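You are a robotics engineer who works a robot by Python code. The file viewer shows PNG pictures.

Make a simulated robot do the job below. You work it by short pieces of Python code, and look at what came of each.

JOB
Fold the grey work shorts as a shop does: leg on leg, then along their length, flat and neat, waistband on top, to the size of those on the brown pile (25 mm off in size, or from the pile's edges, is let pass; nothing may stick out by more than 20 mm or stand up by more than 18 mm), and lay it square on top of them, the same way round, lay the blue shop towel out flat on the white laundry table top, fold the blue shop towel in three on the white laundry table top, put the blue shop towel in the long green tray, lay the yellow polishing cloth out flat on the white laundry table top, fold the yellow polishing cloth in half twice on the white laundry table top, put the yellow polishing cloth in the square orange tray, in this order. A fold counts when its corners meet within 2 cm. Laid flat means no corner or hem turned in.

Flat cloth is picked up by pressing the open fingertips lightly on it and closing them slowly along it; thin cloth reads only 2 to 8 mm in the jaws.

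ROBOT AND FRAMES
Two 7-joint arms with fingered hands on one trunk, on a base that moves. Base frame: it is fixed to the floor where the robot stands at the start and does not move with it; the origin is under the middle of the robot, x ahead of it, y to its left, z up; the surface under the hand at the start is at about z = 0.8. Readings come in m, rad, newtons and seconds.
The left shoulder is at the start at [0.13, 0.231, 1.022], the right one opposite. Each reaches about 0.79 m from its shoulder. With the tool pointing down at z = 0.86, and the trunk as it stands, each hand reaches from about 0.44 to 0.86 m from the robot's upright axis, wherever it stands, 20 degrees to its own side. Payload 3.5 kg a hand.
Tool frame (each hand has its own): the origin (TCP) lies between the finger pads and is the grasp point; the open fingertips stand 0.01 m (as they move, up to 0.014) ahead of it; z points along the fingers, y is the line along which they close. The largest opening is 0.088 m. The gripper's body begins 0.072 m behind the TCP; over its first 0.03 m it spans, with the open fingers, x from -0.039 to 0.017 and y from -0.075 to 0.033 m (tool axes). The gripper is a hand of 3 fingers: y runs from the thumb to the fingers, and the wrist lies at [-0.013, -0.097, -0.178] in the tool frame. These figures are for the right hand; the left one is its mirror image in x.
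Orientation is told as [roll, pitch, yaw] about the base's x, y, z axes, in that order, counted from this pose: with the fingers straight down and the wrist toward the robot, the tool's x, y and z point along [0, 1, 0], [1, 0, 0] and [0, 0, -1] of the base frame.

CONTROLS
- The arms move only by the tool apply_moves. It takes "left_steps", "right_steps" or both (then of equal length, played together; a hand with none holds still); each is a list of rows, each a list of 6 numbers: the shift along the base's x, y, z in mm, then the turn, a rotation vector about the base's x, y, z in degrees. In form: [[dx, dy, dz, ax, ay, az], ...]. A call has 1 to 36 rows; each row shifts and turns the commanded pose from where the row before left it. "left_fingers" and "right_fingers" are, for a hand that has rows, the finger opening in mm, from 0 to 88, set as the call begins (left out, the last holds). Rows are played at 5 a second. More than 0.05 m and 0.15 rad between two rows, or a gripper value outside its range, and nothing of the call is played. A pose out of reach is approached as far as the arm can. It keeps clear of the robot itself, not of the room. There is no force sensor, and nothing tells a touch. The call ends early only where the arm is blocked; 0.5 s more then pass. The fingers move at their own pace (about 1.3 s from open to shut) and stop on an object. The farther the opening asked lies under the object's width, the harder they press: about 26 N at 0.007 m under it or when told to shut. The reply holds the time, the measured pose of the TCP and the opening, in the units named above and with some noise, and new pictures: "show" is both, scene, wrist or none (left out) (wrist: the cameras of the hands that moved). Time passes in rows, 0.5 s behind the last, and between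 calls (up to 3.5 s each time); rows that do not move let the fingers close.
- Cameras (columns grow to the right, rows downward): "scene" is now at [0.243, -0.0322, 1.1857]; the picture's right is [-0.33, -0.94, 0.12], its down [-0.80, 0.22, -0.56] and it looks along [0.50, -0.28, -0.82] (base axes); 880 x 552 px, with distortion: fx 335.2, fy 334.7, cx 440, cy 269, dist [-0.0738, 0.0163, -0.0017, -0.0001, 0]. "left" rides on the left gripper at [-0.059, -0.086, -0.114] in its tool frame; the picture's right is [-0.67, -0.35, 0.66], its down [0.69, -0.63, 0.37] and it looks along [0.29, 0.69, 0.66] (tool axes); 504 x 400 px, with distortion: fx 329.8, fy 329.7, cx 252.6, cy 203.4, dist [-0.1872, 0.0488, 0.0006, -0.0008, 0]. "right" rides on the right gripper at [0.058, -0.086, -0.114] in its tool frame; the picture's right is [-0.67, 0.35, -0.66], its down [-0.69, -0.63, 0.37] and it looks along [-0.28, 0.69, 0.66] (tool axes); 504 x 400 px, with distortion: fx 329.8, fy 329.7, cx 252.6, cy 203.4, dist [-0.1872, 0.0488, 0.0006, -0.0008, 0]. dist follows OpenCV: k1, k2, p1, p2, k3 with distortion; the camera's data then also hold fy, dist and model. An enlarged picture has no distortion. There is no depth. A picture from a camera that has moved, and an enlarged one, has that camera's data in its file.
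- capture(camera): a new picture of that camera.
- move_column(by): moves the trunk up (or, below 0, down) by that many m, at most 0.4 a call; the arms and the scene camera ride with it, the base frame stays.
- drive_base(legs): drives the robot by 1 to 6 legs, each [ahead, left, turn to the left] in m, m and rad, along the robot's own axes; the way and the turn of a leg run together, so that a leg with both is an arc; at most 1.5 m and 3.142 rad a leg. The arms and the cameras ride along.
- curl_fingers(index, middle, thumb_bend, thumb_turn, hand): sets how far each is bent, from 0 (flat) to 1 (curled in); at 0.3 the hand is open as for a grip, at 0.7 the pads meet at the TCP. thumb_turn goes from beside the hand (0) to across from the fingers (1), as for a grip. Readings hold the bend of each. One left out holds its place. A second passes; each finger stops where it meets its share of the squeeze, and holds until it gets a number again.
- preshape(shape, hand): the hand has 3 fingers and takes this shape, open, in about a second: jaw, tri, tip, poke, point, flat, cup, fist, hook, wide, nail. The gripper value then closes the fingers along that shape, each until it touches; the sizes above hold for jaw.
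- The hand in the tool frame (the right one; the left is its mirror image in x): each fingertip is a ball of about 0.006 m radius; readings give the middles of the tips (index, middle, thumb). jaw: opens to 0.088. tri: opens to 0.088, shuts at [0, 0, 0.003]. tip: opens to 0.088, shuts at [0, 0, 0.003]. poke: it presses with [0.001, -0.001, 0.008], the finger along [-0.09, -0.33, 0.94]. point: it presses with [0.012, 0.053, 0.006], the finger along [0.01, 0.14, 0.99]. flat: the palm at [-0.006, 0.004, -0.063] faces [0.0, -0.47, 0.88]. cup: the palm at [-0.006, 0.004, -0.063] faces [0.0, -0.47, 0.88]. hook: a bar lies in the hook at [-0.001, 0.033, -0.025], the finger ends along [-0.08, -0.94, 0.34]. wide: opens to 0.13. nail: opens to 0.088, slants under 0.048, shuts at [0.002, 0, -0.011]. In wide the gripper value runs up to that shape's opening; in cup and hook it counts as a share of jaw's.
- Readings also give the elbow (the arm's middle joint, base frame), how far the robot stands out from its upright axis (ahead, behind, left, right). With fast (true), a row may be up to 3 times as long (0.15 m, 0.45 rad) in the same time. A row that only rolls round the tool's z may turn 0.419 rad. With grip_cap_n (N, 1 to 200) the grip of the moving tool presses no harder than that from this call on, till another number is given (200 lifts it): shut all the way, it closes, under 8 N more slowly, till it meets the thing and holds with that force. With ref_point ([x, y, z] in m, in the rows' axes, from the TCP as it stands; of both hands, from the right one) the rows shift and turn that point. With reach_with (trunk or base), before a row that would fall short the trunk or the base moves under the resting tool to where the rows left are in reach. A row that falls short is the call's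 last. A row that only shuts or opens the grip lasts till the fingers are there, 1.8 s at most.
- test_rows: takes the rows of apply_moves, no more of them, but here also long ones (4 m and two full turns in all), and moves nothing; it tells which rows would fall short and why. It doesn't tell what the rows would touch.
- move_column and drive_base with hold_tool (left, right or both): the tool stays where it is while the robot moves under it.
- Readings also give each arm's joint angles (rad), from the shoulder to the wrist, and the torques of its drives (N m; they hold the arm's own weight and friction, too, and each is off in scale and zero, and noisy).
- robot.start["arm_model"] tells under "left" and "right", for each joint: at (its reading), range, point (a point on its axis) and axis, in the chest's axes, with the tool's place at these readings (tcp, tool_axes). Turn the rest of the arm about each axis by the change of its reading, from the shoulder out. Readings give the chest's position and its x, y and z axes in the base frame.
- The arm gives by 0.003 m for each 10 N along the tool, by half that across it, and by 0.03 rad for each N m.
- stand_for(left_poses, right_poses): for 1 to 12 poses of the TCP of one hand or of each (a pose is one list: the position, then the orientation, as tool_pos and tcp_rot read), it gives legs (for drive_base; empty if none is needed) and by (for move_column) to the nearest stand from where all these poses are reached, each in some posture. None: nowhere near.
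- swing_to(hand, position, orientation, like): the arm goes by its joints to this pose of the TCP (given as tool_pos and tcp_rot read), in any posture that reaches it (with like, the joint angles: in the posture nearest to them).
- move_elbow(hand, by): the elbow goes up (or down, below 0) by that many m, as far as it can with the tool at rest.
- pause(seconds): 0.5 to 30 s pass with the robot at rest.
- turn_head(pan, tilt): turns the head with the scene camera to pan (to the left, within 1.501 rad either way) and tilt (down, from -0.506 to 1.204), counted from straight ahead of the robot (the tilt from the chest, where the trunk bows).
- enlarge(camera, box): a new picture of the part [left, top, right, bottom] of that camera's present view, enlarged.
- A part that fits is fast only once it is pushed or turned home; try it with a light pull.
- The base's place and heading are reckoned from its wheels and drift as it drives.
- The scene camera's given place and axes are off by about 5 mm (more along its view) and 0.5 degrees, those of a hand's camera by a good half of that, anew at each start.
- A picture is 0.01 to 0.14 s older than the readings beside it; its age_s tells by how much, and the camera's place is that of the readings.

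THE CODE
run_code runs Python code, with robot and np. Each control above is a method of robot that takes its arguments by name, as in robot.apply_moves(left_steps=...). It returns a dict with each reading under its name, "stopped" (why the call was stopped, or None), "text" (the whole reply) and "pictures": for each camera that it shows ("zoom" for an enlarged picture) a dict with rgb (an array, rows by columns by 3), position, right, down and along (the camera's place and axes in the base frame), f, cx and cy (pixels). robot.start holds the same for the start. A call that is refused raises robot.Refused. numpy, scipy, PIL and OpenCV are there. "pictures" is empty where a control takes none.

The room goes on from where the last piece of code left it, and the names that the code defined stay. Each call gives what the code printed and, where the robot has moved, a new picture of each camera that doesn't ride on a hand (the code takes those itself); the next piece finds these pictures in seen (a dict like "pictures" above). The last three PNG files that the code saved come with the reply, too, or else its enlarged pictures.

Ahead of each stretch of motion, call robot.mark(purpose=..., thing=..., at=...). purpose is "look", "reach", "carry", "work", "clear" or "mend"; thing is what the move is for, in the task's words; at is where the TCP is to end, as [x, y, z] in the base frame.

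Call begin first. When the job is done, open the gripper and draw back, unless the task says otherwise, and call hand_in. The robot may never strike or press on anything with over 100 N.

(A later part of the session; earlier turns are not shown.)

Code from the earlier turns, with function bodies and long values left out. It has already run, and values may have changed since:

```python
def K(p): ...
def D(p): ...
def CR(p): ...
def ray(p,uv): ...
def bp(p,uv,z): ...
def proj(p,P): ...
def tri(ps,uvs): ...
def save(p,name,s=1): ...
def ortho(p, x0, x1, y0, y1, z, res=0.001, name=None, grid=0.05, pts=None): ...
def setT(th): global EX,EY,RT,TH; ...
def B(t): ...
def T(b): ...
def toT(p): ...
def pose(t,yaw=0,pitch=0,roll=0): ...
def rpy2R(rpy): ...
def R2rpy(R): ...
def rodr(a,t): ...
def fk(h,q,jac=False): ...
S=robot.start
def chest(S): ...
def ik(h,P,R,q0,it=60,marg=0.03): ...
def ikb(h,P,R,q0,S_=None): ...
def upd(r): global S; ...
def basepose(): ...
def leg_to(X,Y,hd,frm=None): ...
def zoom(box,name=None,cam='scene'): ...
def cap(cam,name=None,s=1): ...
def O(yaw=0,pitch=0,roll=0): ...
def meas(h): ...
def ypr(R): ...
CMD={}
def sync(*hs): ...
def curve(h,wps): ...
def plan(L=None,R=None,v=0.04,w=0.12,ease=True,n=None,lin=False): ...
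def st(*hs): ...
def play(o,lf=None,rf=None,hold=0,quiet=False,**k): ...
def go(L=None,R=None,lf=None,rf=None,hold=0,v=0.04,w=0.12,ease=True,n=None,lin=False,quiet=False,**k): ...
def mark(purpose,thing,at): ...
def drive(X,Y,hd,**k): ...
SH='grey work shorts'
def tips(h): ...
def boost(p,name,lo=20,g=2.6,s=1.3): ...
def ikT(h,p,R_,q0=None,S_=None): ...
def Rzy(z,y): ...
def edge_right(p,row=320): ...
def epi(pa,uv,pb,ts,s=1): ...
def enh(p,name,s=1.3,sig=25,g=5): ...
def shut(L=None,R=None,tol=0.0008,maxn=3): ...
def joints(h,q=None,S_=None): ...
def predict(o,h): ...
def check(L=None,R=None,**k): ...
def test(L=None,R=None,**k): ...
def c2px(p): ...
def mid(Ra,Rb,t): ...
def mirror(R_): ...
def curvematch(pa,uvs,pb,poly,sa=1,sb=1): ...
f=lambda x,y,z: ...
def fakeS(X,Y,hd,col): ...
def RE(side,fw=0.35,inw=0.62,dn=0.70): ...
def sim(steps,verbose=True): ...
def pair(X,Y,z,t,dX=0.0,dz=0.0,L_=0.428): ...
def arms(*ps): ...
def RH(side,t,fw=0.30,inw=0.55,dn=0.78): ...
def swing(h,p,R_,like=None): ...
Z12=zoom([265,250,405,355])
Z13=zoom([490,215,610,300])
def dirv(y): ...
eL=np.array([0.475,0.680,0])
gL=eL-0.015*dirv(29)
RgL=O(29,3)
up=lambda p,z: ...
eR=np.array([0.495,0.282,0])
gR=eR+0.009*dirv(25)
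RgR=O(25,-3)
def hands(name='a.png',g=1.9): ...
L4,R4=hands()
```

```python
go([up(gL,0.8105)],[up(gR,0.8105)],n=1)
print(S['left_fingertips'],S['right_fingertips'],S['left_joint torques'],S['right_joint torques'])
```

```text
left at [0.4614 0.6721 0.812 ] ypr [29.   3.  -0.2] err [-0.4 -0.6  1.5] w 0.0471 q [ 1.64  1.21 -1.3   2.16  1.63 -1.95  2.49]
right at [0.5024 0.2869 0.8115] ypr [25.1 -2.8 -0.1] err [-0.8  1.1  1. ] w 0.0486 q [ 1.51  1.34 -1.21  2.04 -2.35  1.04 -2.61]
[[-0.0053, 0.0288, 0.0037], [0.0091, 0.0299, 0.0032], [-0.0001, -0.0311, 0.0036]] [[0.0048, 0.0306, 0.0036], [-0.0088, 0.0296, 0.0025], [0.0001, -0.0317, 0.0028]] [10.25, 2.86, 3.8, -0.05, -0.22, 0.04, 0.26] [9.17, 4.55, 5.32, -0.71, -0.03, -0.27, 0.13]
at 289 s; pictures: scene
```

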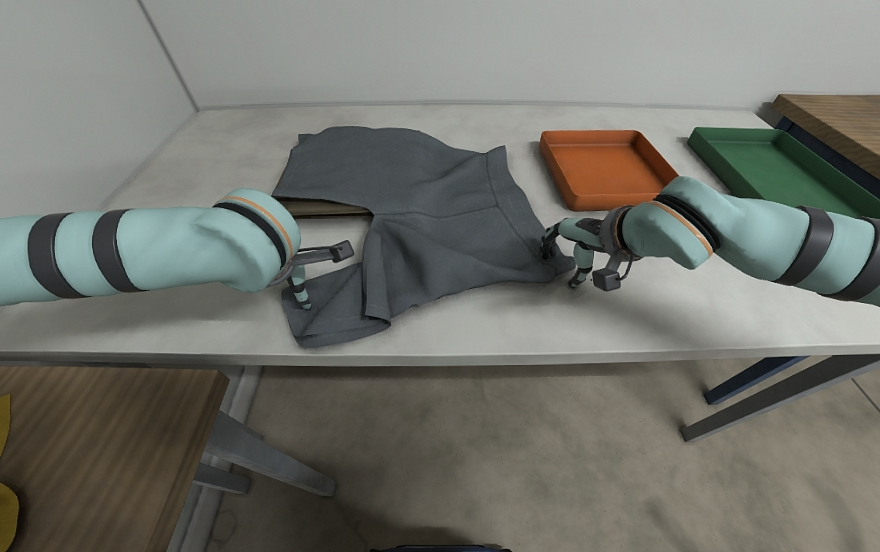

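```python
go([up(gL,0.809)],[up(gR,0.809)],n=1,lf=0,rf=0)
shut(L=1,R=1)
L4,R4=hands()
```

```text
left at [0.4631 0.6728 0.8109] ypr [29.1  2.7 -0.2] err [1.2 0.1 1.9] w 0.039 q [ 1.64  1.21 -1.3   2.16  1.62 -1.95  2.49]
right at [0.5027 0.2872 0.8115] ypr [25.1 -2.9  0.1] err [-0.4  1.4  2.5] w 0.0406 q [ 1.5   1.34 -1.21  2.03 -2.35  1.04 -2.61]
left at [0.4628 0.6716 0.8115] ypr [29.   3.  -0.3] err [ 0.9 -1.1  2.5] w 0.0 q [ 1.64  1.21 -1.3   2.15  1.62 -1.95  2.48]
right at [0.5036 0.2872 0.8133] ypr [25.3 -3.2 -0.2] err [0.5 1.4 4.3] w 0.0 q [ 1.5   1.34 -1.21  2.04 -2.36  1.04 -2.61]
[[[-0.0047, 0.0101, 0.0046], [0.0093, 0.0034, 0.0053], [-0.0004, -0.0112, 0.0038]], [[0.0052, 0.0066, 0.0034], [-0.0096, 0.0025, 0.0042], [0.0011, -0.0116, 0.0041]]]
at 292 s; pictures: scene, a.png
```

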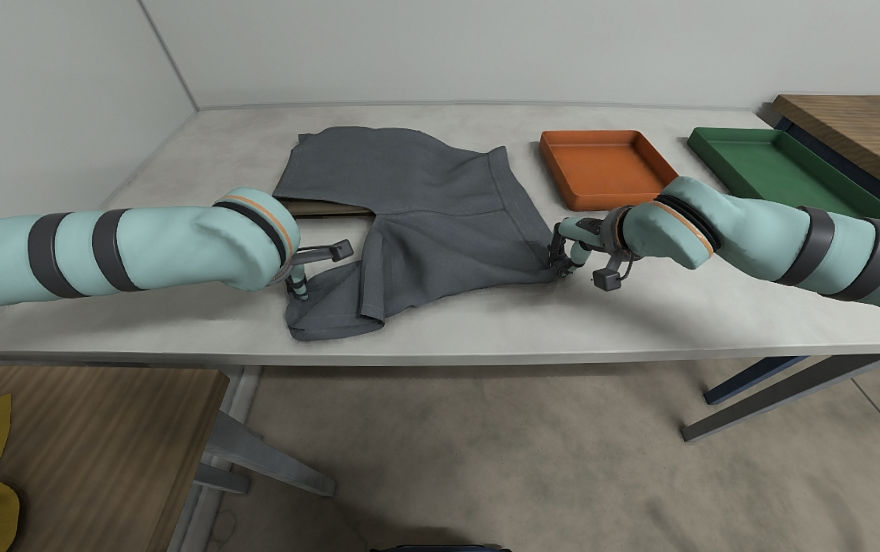

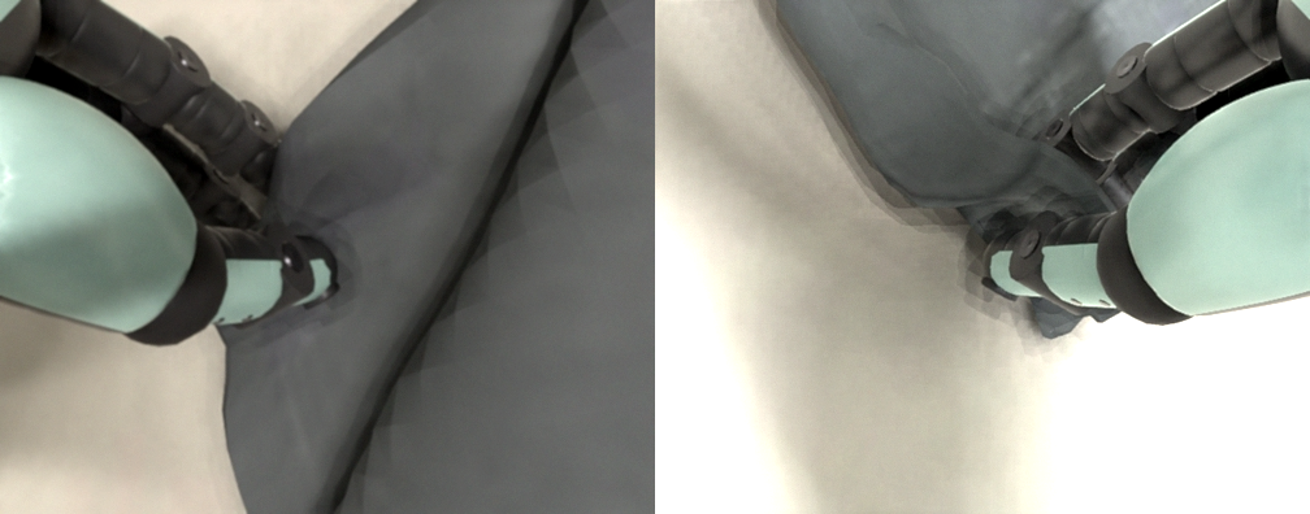

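```python
mark('work',SH,[0.37,0.75,0.86])
Lw=[[0.458,0.675,0.828],([0.41,0.715,0.84],O(15,3)),([0.375,0.745,0.86],O(5,5))]
Rw=[[0.50,0.287,0.828],([0.48,0.30,0.835],O(15,-2)),([0.46,0.315,0.845],O(5,0))]
if check(Lw,Rw,v=[0.008,0.015,0.015]):
    go(Lw,Rw,v=[0.008,0.015,0.015]); print(S['left_fingertips'],S['right_fingertips'])
    L4,R4=hands()
```

```text
left model ok True min elbow [0.277 0.907 1.03 ] min wrist z 0.946 q_end [ 1.49  1.77 -1.09  2.47  1.62 -1.45  1.73]
right model ok True min elbow [0.243 0.001 1.023] min wrist z 0.939 q_end [ 1.67  1.26 -1.25  2.2  -2.6   1.55 -2.24]
12 rows: every row is in reach
left at [0.3751 0.7463 0.8595] ypr [5.4 4.9 0.1] err [ 0.1  1.3 -0.5] w 0.0 q [ 1.5   1.79 -1.09  2.49  1.63 -1.45  1.74]
right at [0.4602 0.3166 0.845 ] ypr [ 5.1 -0.2  0.2] err [0.2 1.6 0. ] w 0.0 q [ 1.67  1.26 -1.24  2.22 -2.6   1.56 -2.24]
[[-0.0055, 0.0022, 0.0043], [0.0098, -0.0005, 0.004], [-0.0023, -0.0107, 0.0026]] [[0.0049, 0.003, 0.0036], [-0.0105, 0.0002, 0.0023], [0.0001, -0.0086, 0.0035]]
at 295 s; pictures: scene, a.png
```

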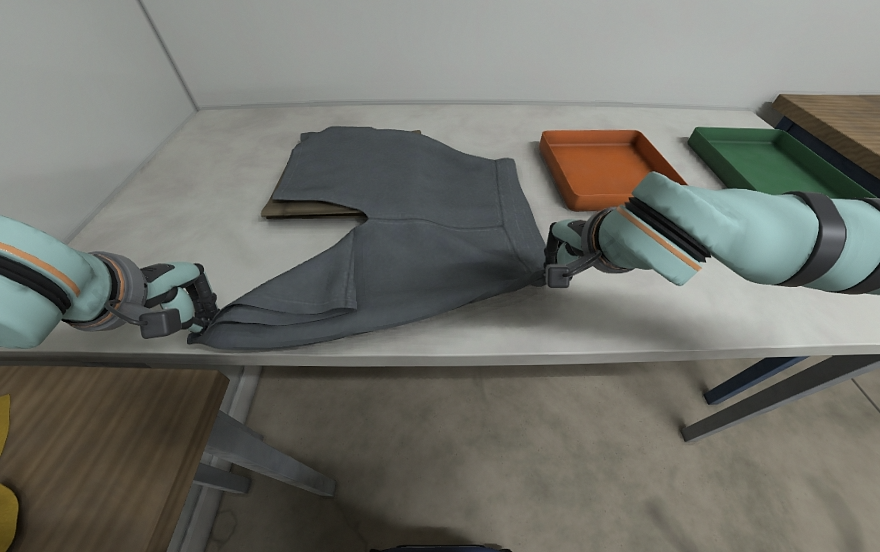

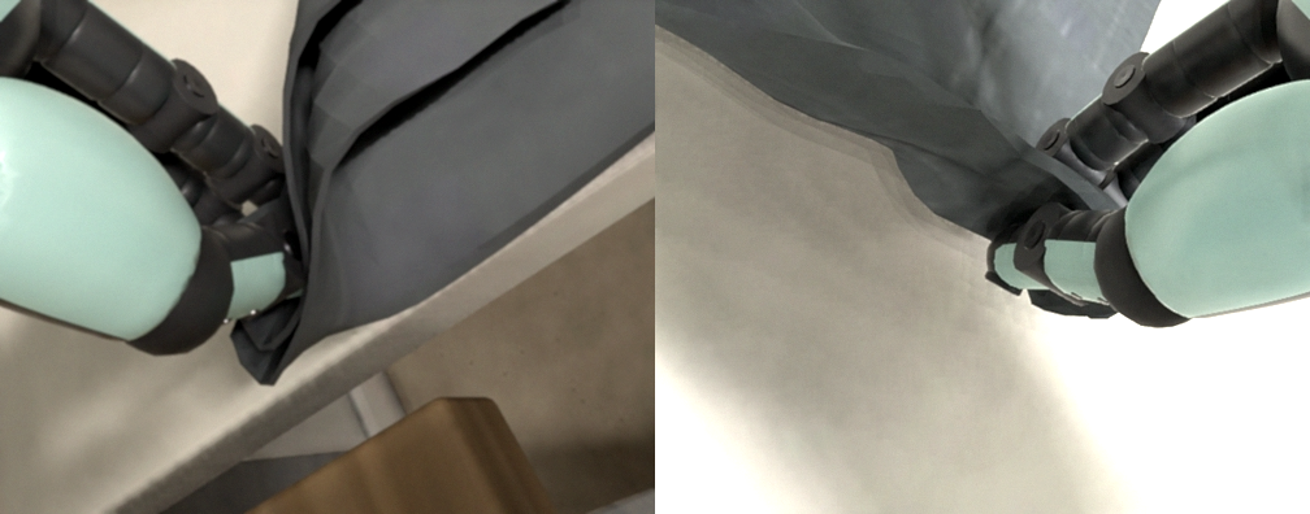

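```python
Lw=[([0.39,0.765,0.94],O(0,0)),([0.46,0.775,1.025],O(0,-5)),([0.56,0.775,1.075],O(0,-10))]
Rw=[([0.475,0.33,0.885],O(0,0)),([0.51,0.338,0.94],O(0,-5)),([0.575,0.34,0.975],O(0,-10))]
if check(Lw,Rw,v=0.018):
    go(Lw,Rw,v=0.018); print(S['left_fingertips'],S['right_fingertips'])
    L4,R4=hands()
```

```text
left model ok True min elbow [0.136 0.987 1.088] min wrist z 0.999 q_end [ 1.84  1.43 -0.91  1.64  1.83 -1.65  1.16]
right model ok True min elbow [0.266 0.025 1.046] min wrist z 0.979 q_end [ 1.93  1.07 -1.21  1.75 -2.55  1.6  -2.44]
19 rows: every row is in reach
left at [0.5607 0.7758 1.0745] ypr [-0.  -9.7 -0.2] err [ 0.7  0.8 -0.5] w 0.0 q [ 1.85  1.45 -0.92  1.65  1.85 -1.65  1.17]
right at [0.573  0.3409 0.9749] ypr [ -0.2 -10.    0.1] err [-2.   0.9 -0.1] w 0.0 q [ 1.95  1.09 -1.23  1.78 -2.55  1.61 -2.42]
[[-0.005, 0.0025, 0.0043], [0.0098, -0.0011, 0.003], [-0.0033, -0.0112, 0.0034]] [[0.0053, 0.0046, 0.0031], [-0.0099, 0.0013, 0.0031], [0.0002, -0.0074, 0.0026]]
at 302 s; pictures: scene, a.png
```

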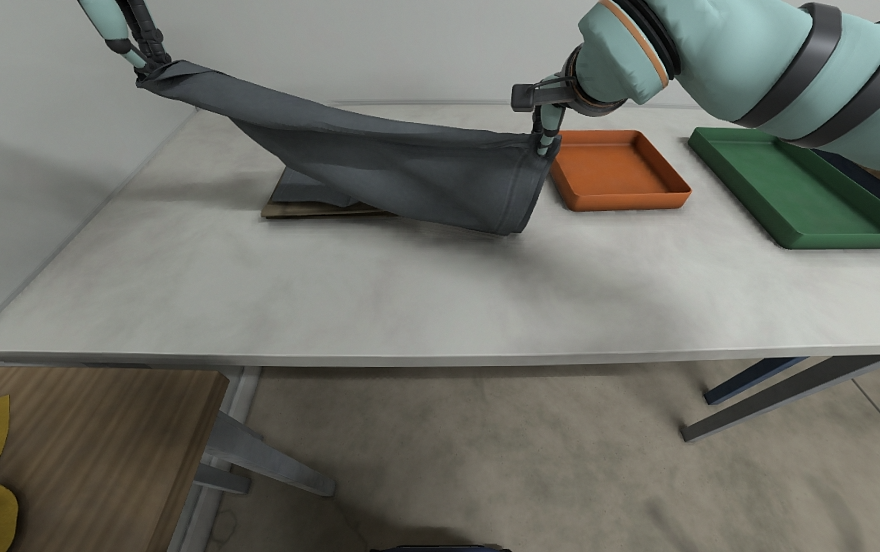

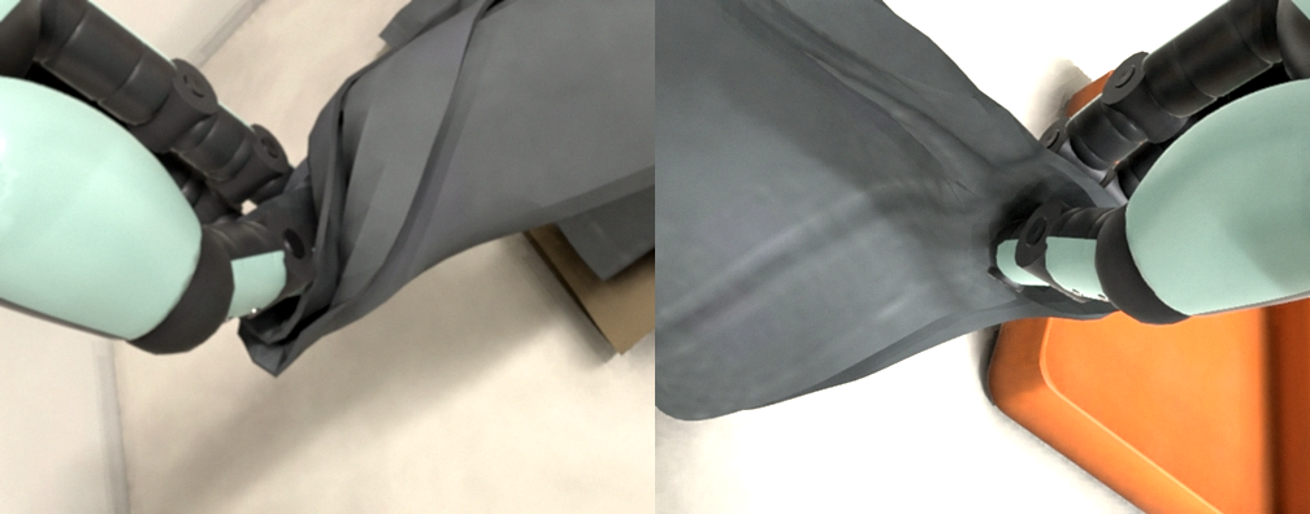

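```python
Z14=zoom([120,40,420,230]); boost(Z14,'a.png',10,2.2,1.3)
P7=cap('scene')
print('prev far waist corner',bp(P7,[(513,158),(498,160),(503,227),(367,218)],0.812),bp(P7,[(272,200),(300,133),(333,127)],0.825))
print('fold now',bp(P7,[(522,232),(503,235),(400,214)],0.812))
```

```text
prev far waist corner [[0.8032 0.3168 0.812 ]
 [0.795  0.3495 0.812 ]
 [0.5911 0.3644 0.812 ]
 [0.6138 0.5966 0.812 ]] [[0.6491 0.7719 0.825 ]
 [0.8897 0.7881 0.825 ]
 [0.9149 0.7175 0.825 ]]
fold now [[0.5792 0.334  0.812 ]
 [0.5719 0.3667 0.812 ]
 [0.624  0.5402 0.812 ]]
at 303 s; pictures: a.png
```

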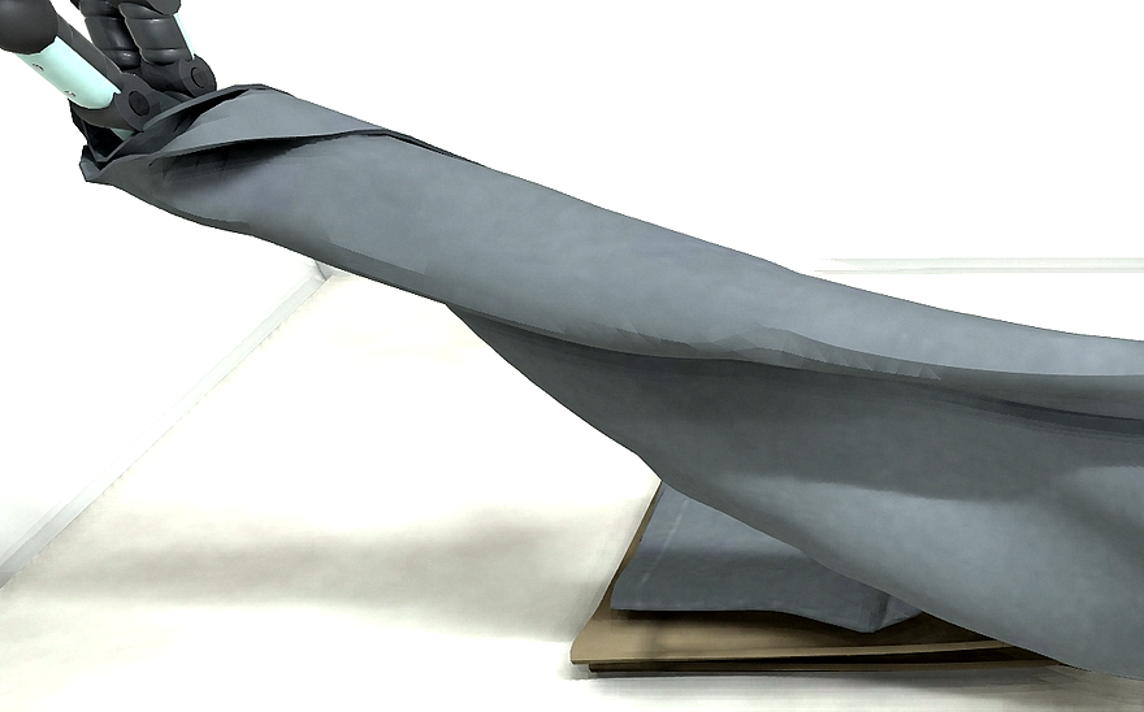

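```python
L4=zoom([230,130,504,345],None,'left'); boost(L4,'a.png',15,3.0,2.2)
Z15=zoom([125,45,235,115]); boost(Z15,'b.png',10,2.4,1.3)
R4=cap('right'); boost(R4,'c.png',10,2.0,2)
```

```text
at 303 s; pictures: a.png, b.png, c.png
```

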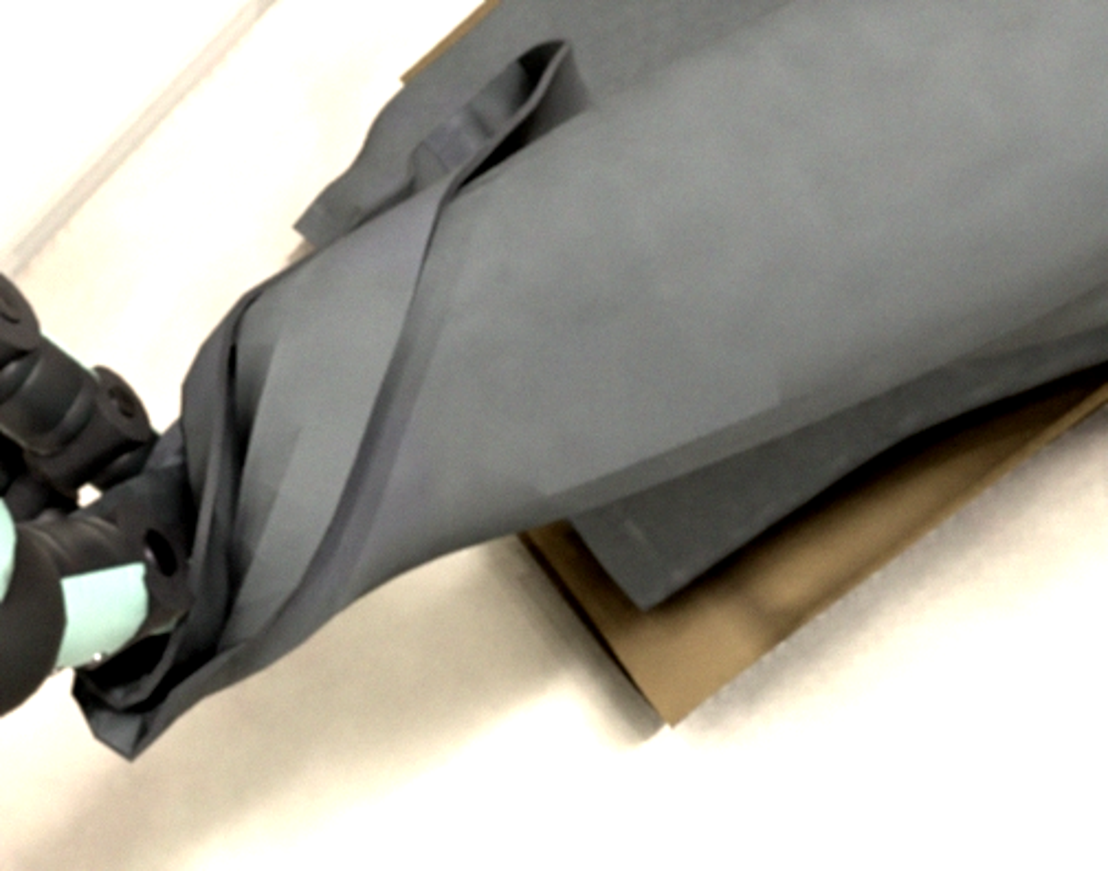

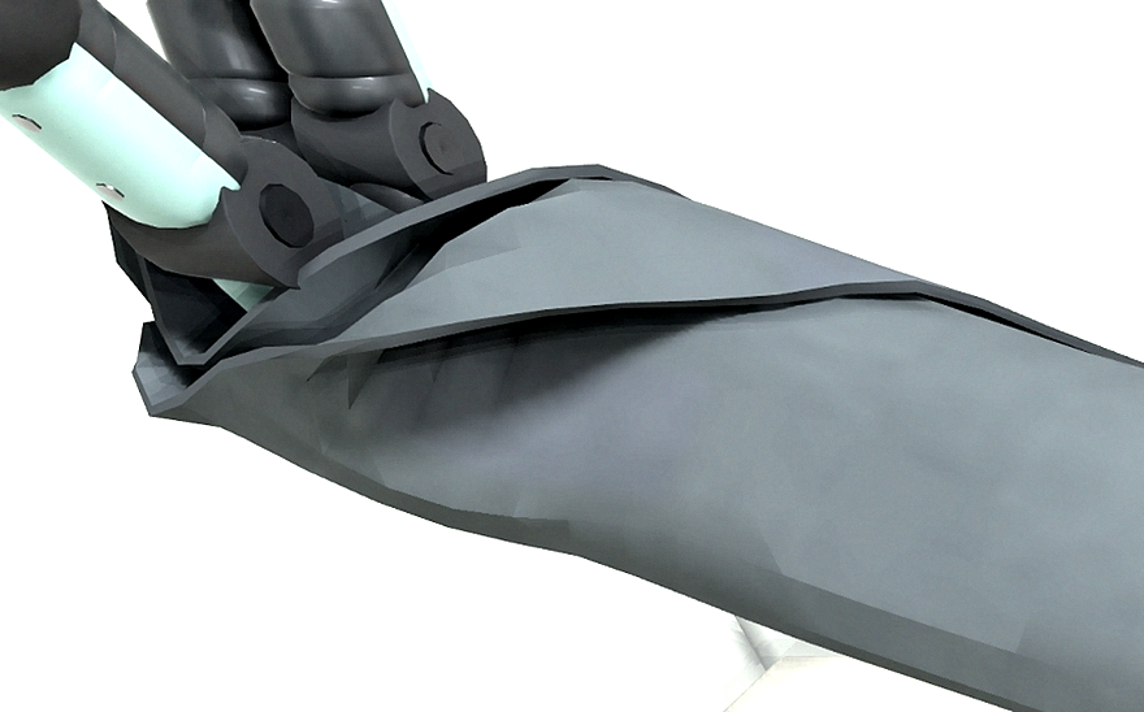

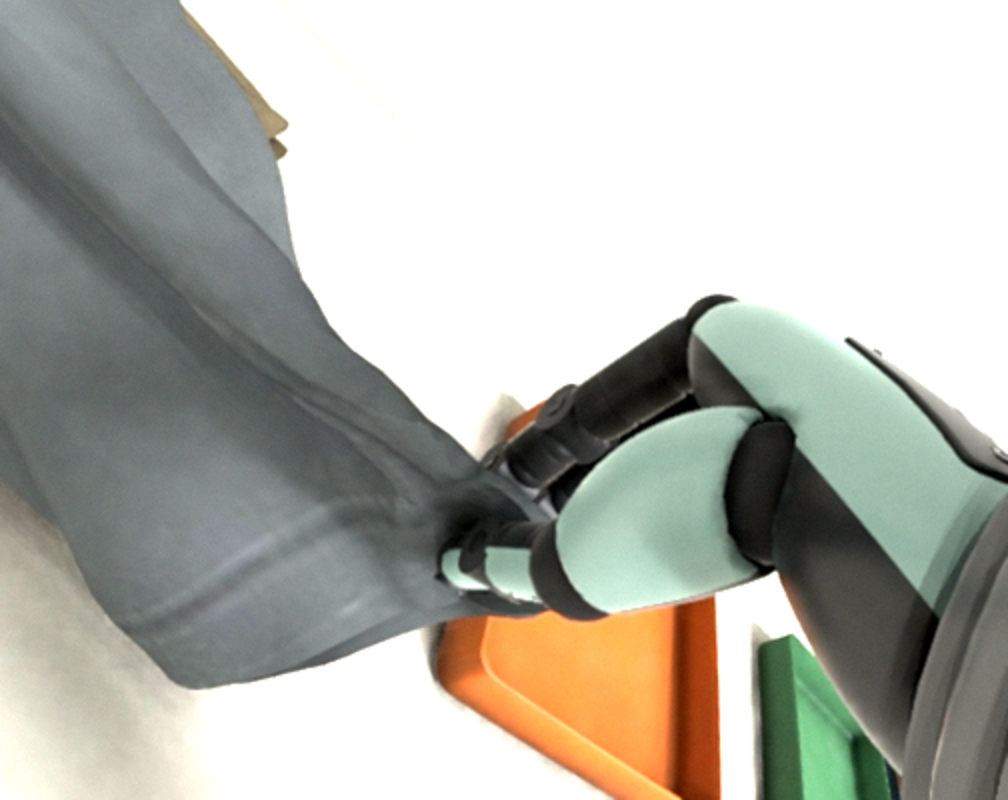

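```python
A1=('arms',[([0.66,0.78,1.03],O(0,-12))],[([0.665,0.343,0.95],O(0,-10))])
A2=('arms',[([0.75,0.785,0.95],O(0,-15)),([0.80,0.785,0.875],O(0,-15))],[([0.745,0.343,0.895],O(0,-8)),([0.79,0.343,0.84],O(0,-5))])
sim([A1,('base',0.10,0.46,0,'hold'),A2])
if check(A1[1],A1[2],v=0.018):
    mark('work',SH,[0.80,0.785,0.875])
    go(A1[1],A1[2],v=0.018)
    drive(0.10,0.46,0,hold_tool='both'); st()
    if check(A2[1],A2[2],v=0.018):
        go(A2[1],A2[2],v=0.018); L4,R4=hands()
        Z14=zoom([170,130,570,380]); boost(Z14,'b.png',10,2.0,1.4)
```

```text
left True elbow [0.283 0.895 1.074] wristz 1.148 Ymax 0.94 [ 1.78  1.19 -0.93  1.26  1.6  -1.42  0.91]
  right True elbow [0.333 0.133 1.068] wristz 1.071 Ymax 0.33 [ 1.89  0.87 -1.23  1.31 -2.5   1.39 -2.58]
base [array([0.66, 0.78, 1.03]), array([0.665, 0.343, 0.95 ])]
  left True elbow [0.41  0.939 1.017] wristz 0.988 Ymax 0.97 [ 1.4   1.36 -0.98  1.64  1.23 -1.03  1.12]
  right True elbow [0.506 0.1   1.023] wristz 0.968 Ymax 0.33 [ 1.73  0.9  -1.29  1.56 -2.62  1.4  -2.35]
left model ok True min elbow [0.283 0.895 1.074] min wrist z 1.148 q_end [ 1.79  1.19 -0.93  1.26  1.6  -1.42  0.91]
right model ok True min elbow [0.334 0.133 1.068] min wrist z 1.071 q_end [ 1.89  0.87 -1.23  1.31 -2.5   1.39 -2.58]
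8 rows: every row is in reach
left at [0.6614 0.78   1.0286] ypr [ -0.2 -11.8   0.1] err [ 1.4 -0.  -1.4] w 0.0 q [ 1.78  1.2  -0.92  1.27  1.61 -1.44  0.91]
right at [0.665  0.3429 0.9487] ypr [ -0.2 -10.    0.1] err [-0.  -0.1 -1.3] w 0.0 q [ 1.92  0.89 -1.27  1.34 -2.48  1.38 -2.55]
base [ 0.094  0.46  -0.078]
left at [0.6631 0.7813 1.0301] ypr [ -0.1 -11.8   0.2] err [0. 0. 0.] w 0.0 q [ 1.62  1.74 -0.83  2.03  1.79 -1.44  1.24]
right at [0.6688 0.3429 0.9506] ypr [ -0.2 -10.1   0.1] err [0. 0. 0.] w 0.0 q [ 1.99  1.17 -1.31  2.11 -2.61  1.7  -2.2 ]
left model ok True min elbow [0.409 0.936 1.013] min wrist z 0.988 q_end [ 1.39  1.33 -0.96  1.61  1.23 -1.04  1.1 ]
right model ok True min elbow [0.502 0.105 1.032] min wrist z 0.968 q_end [ 1.76  0.9  -1.34  1.53 -2.57  1.34 -2.33]
13 rows: every row is in reach
left at [0.8007 0.7853 0.8728] ypr [  0.1 -14.9  -0.1] err [ 0.7  0.3 -2.2] w 0.0 q [ 1.36  1.34 -0.93  1.63  1.23 -1.05  1.1 ]
right at [0.7904 0.3463 0.8392] ypr [-0.1 -5.   0. ] err [ 0.4  3.3 -0.8] w 0.0 q [ 1.77  0.9  -1.36  1.54 -2.57  1.35 -2.31]
at 313 s; pictures: scene, a.png, b.png
```

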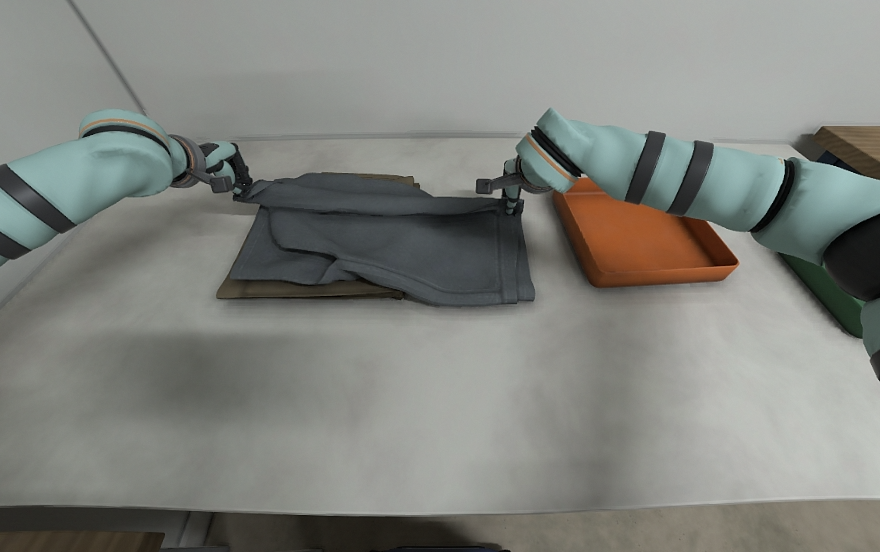

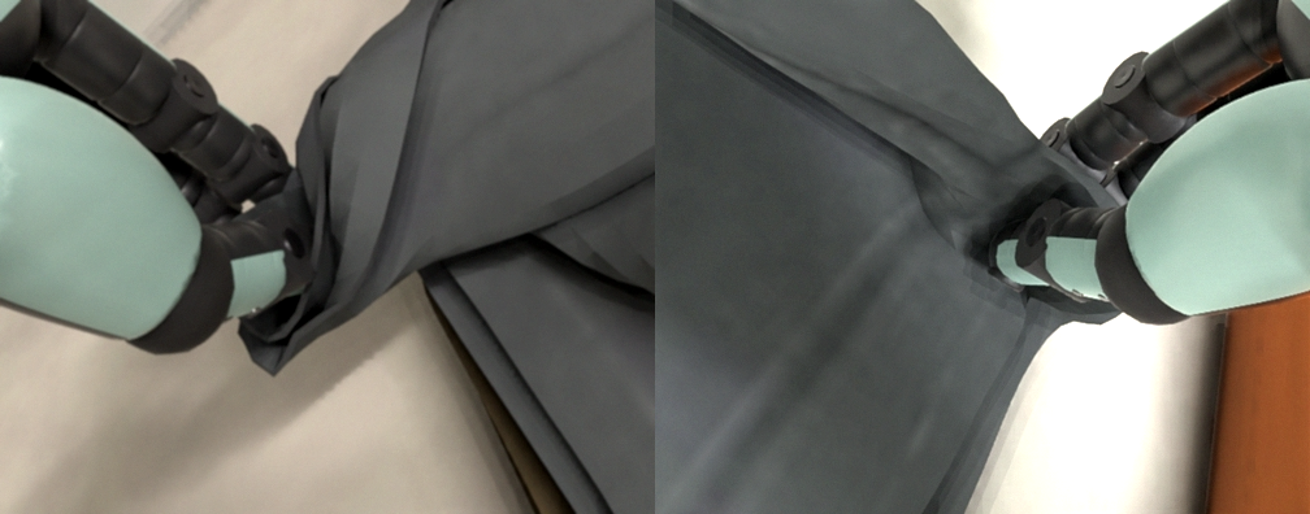

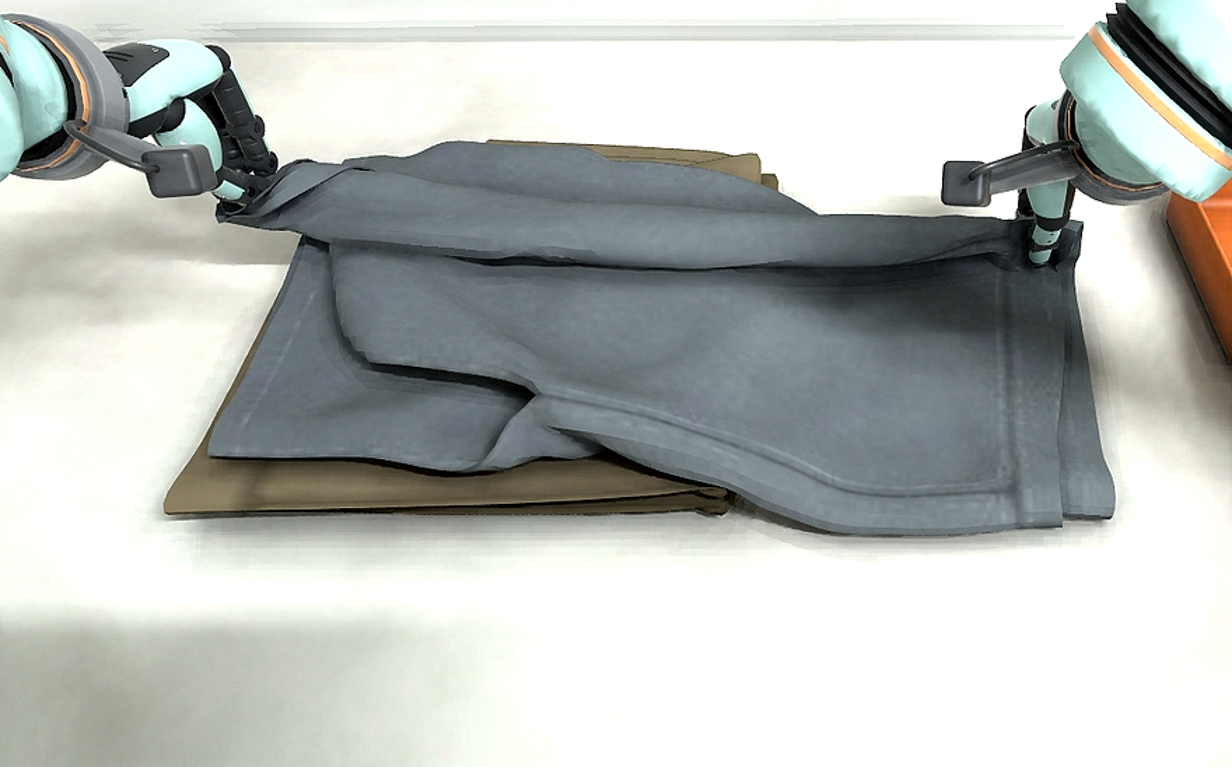

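```python
mark('mend',SH,[0.80,0.83,0.95])
pl,Rl=CMD['left']
go(L=[pl],lf=40,hold=3)
go(L=[pl+[0.01,0.02,0.012],pl+[0.01,0.045,0.04],pl+[-0.03,0.05,0.09]],v=[0.012,0.02,0.025])
L4=cap('left'); boost(L4,'a.png',10,2.2,2)
Z14=zoom([200,140,440,310]); boost(Z14,'b.png',10,2.0,1.4)
```

```text
left at [0.8008 0.7856 0.8729] ypr [ -0.  -15.   -0.2] err [ 0.8  0.6 -2.1] w 0.0404 q [ 1.36  1.34 -0.93  1.63  1.23 -1.05  1.1 ]
left at [0.7683 0.8311 0.9636] ypr [  0.  -15.1  -0.3] err [-1.7 -3.9 -1.4] w 0.0404 q [ 1.45  1.54 -0.88  1.67  1.52 -1.12  0.95]
at 317 s; pictures: scene, a.png, b.png
```

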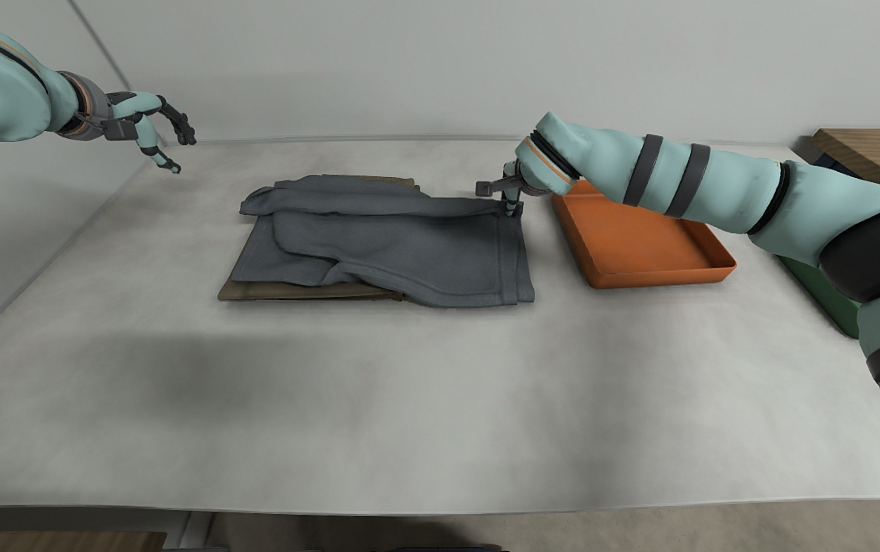

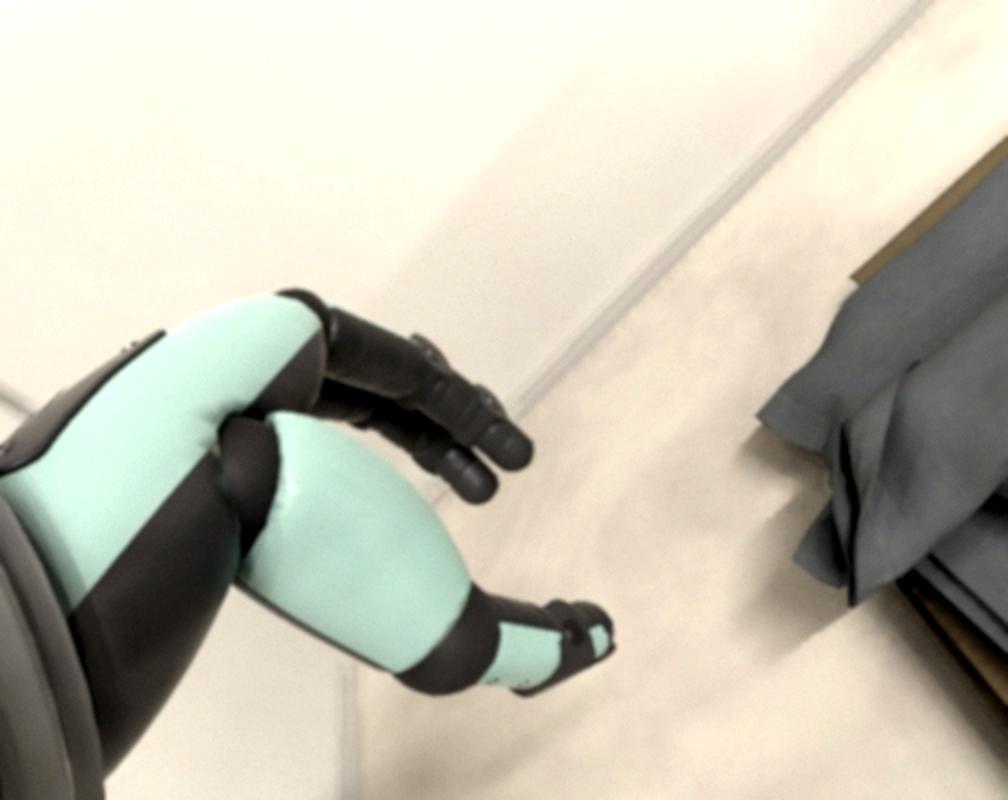

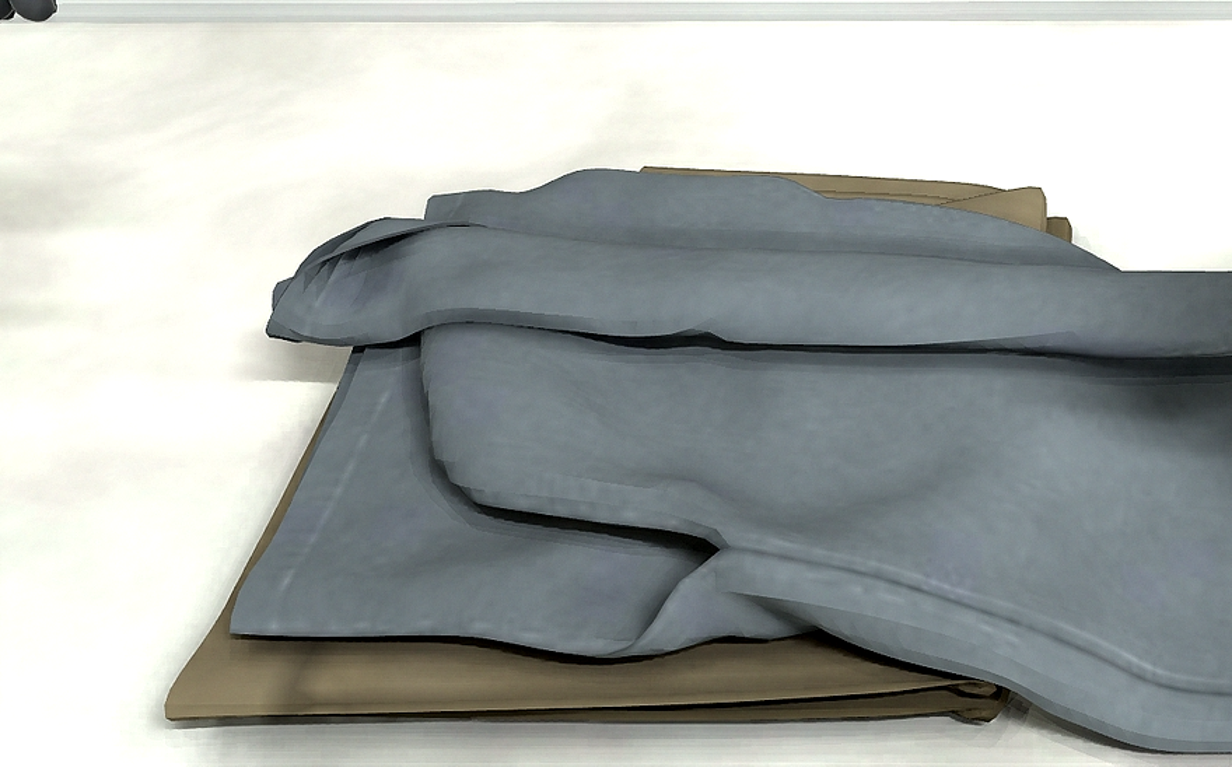

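```python
L4b=zoom([360,160,504,330],None,'left')
print('tip',tri([Z14,L4],[(267/1.4,333/1.4),(853/2,605/2)]))
print('H2',tri([Z14,L4],[(272/1.4,288/1.4),(794/2,560/2)]))
print('top',tri([Z14,L4],[(385/1.4,218/1.4),(845/2,420/2)]))
print('outer hem',tri([Z14,L4],[(470/1.4,224/1.4),(917/2,362/2)]))
print('H1',tri([Z14,L4],[(428/1.4,198/1.4),(757/2,415/2)]))
print('pile',bp(Z14,np.array([(166,717),(1040,190),(995,688)])/1.4,0.82))
Rg=O(0,-15,-50)
Lw=[([0.775,0.875,0.875],Rg)]
if check(Lw):
    go(Lw,v=0.025); print(T(S['left_elbow']))
    L5=zoom([260,140,504,340],None,'left'); boost(L5,'a.png',10,2.6,2.2)
    Z15=zoom([215,160,335,240]); boost(Z15,'b.png',10,2.2,1.2)
```

```text
tip (array([0.771 , 0.7983, 0.8471]), [1.2674941081346704, 1.01662738418201])
H2 (array([0.7973, 0.8057, 0.8485]), [2.9083842655638645, 2.2301682519515724])
top (array([0.8131, 0.7595, 0.8691]), [1.5025696174386405, 1.1949749895232946])
outer hem (array([0.8133, 0.7281, 0.8659]), [0.9266103377628468, 0.7438557502228621])
H1 (array([0.8857, 0.7823, 0.828 ]), [2.2426225947542906, 1.4738570725397167])
pile [[0.6133 0.7813 0.82  ]
 [0.9014 0.5154 0.82  ]
 [0.6251 0.5154 0.82  ]]
left model ok True min elbow [0.375 0.952 0.955] min wrist z 0.932 q_end [ 0.99  1.26 -0.49  0.99  2.71 -1.06 -0.08]
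9 rows: every row is in reach
left at [0.7737 0.8745 0.8746] ypr [  0.2 -15.  -50. ] err [-1.3 -0.5 -0.4] w 0.0404 q [ 0.94  1.27 -0.4   1.04  2.65 -1.05 -0.02]
[0.3689 0.9555 0.9489]
at 319 s; pictures: scene, a.png, b.png
```

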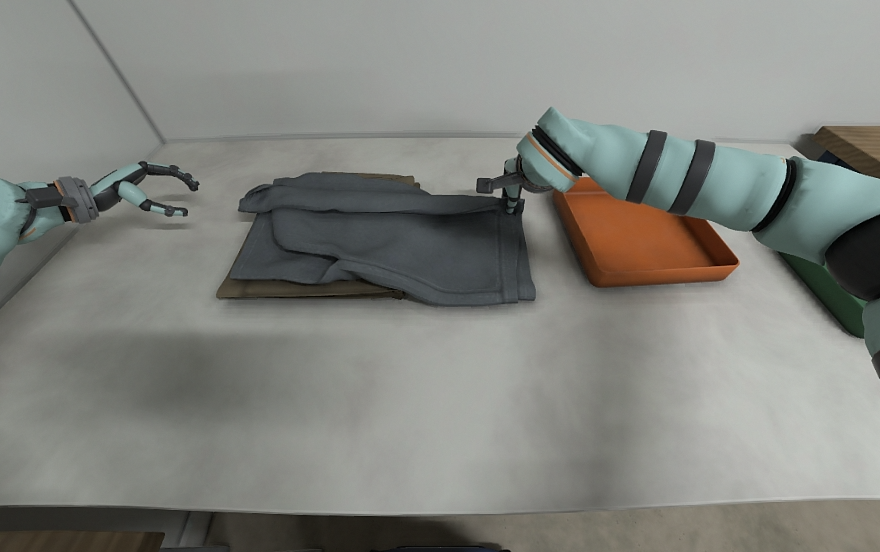

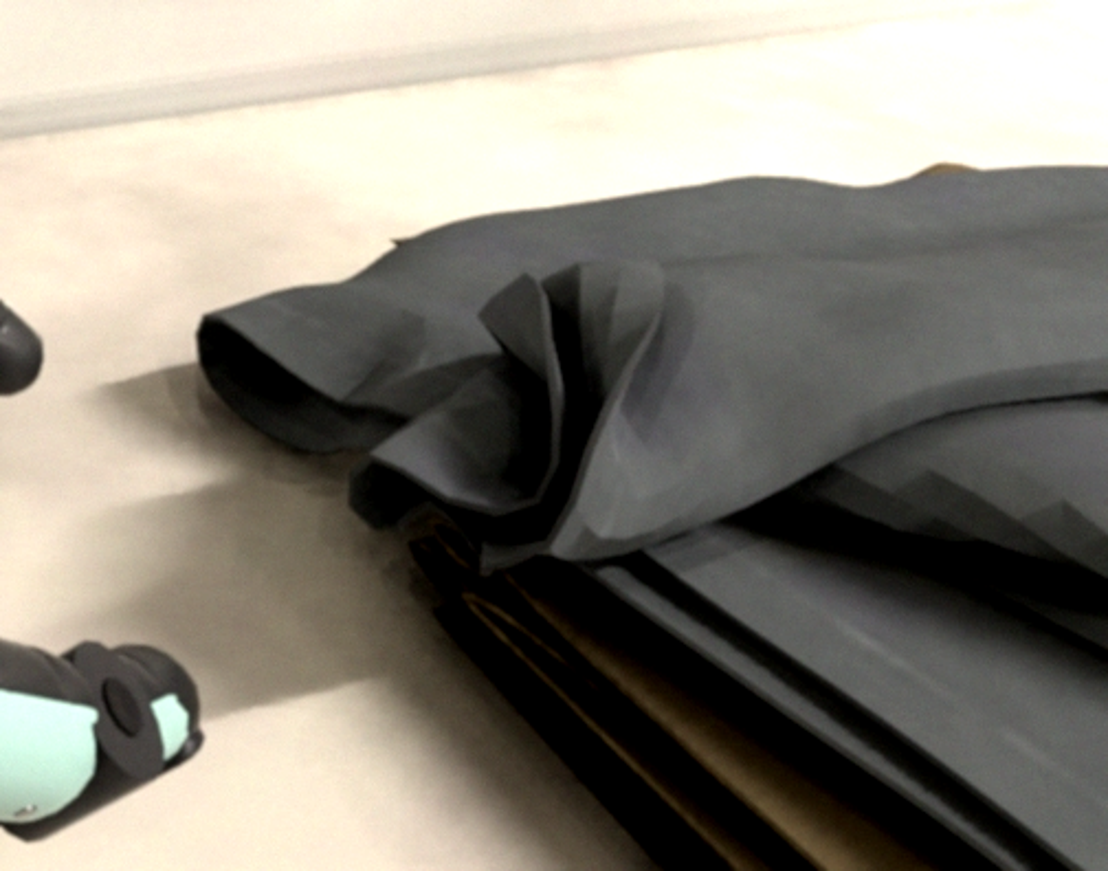

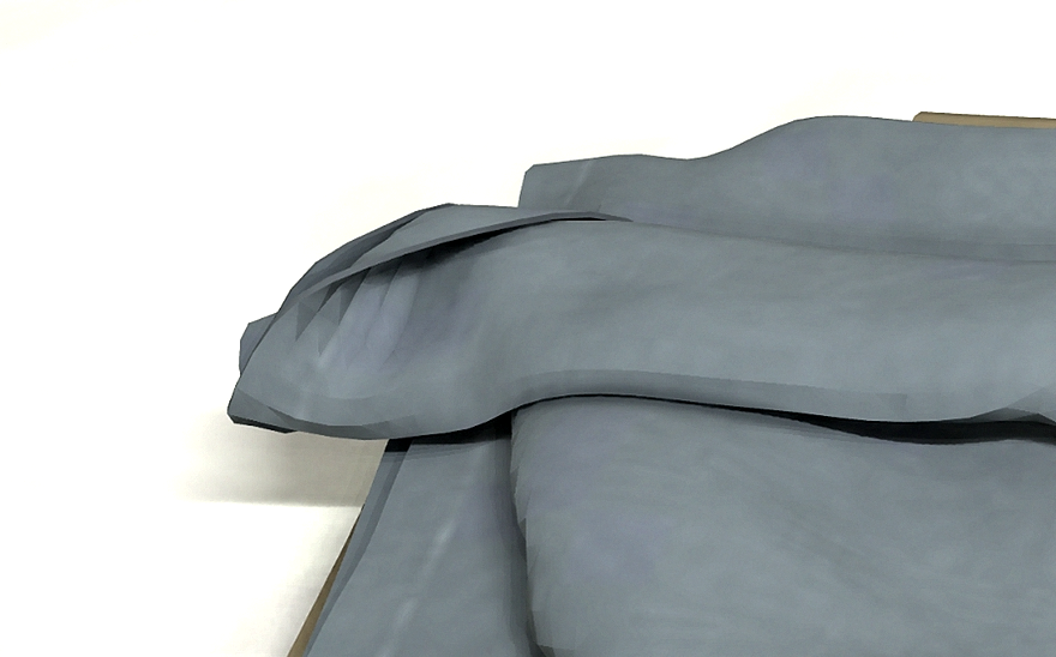

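```python
print(tri([Z15,L5],[(450/1.2,204/1.2),(580/2.2,263/2.2)]),tri([Z15,L5],[(228/1.2,415/1.2),(550/2.2,555/2.2)]),tri([Z15,L5],[(243/1.2,330/1.2),(372/2.2,457/2.2)]))
E=curvematch(L5,[(540,497),(555,440),(552,370),(540,285)],Z14,[(272,310),(285,285),(310,255),(345,230),(385,218)],2.2,1.4)
Rg=Rzy([0.1,-0.66,-0.74],[0.42,-0.63,0.63]); print(Rg.T,ypr(Rg))
tg=np.array([0.806,0.752,0.869]); print('thumb',tg-0.026*Rg[:,1])
Lw=[(tg+[0,0.06,0.012],Rg),tg+[0,0.022,0.002]]
if check(Lw+[tg]):
    go(Lw,v=[0.02,0.012],w=0.1); print(T(S['left_elbow']))
    L5=zoom([190,170,420,370],None,'left'); boost(L5,'a.png',10,2.6,2.0)
    Z15=zoom([215,160,335,240]); boost(Z15,'b.png',10,2.2,1.2)
```

```text
(array([0.8076, 0.7559, 0.8718]), [2.1048909430744884, 1.3044923728670519]) (array([0.766 , 0.7958, 0.8503]), [1.7747983164856849, 1.4131537391989675]) (array([0.7955, 0.8048, 0.8496]), [1.2293766138192435, 0.8676903349492137])
(540, 497) [0.7722 0.7933 0.8558] err 2.9 [272. 310.]
(555, 440) [0.7759 0.7885 0.8619] err 0.6 [281. 292.]
(552, 370) [0.785  0.7819 0.8674] err 0.1 [302. 265.]
(540, 285) [0.8042 0.7674 0.8705] err 0.1 [355. 227.]
[[ 0.8985  0.3808 -0.2182]
 [ 0.4273 -0.6453  0.6333]
 [ 0.1003 -0.6623 -0.7425]] [-56.4898 -39.2919 -16.3771]
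thumb [0.7949 0.7688 0.8525]
left model ok False min elbow [0.404 0.931 0.941] min wrist z 0.925 q_end [ 1.51  0.79 -0.44  0.19  2.82 -1.89 -0.81]
11 rows: left hand would fall short: row 5, 6, 7, 8 (row 5: the arm is stretched; short by 0.004 m and 0.052 rad; another posture of the arm reaches the last pose; with reach_with the robot looks for a place from which the rows are in reach)
at 319 s; pictures: scene
```

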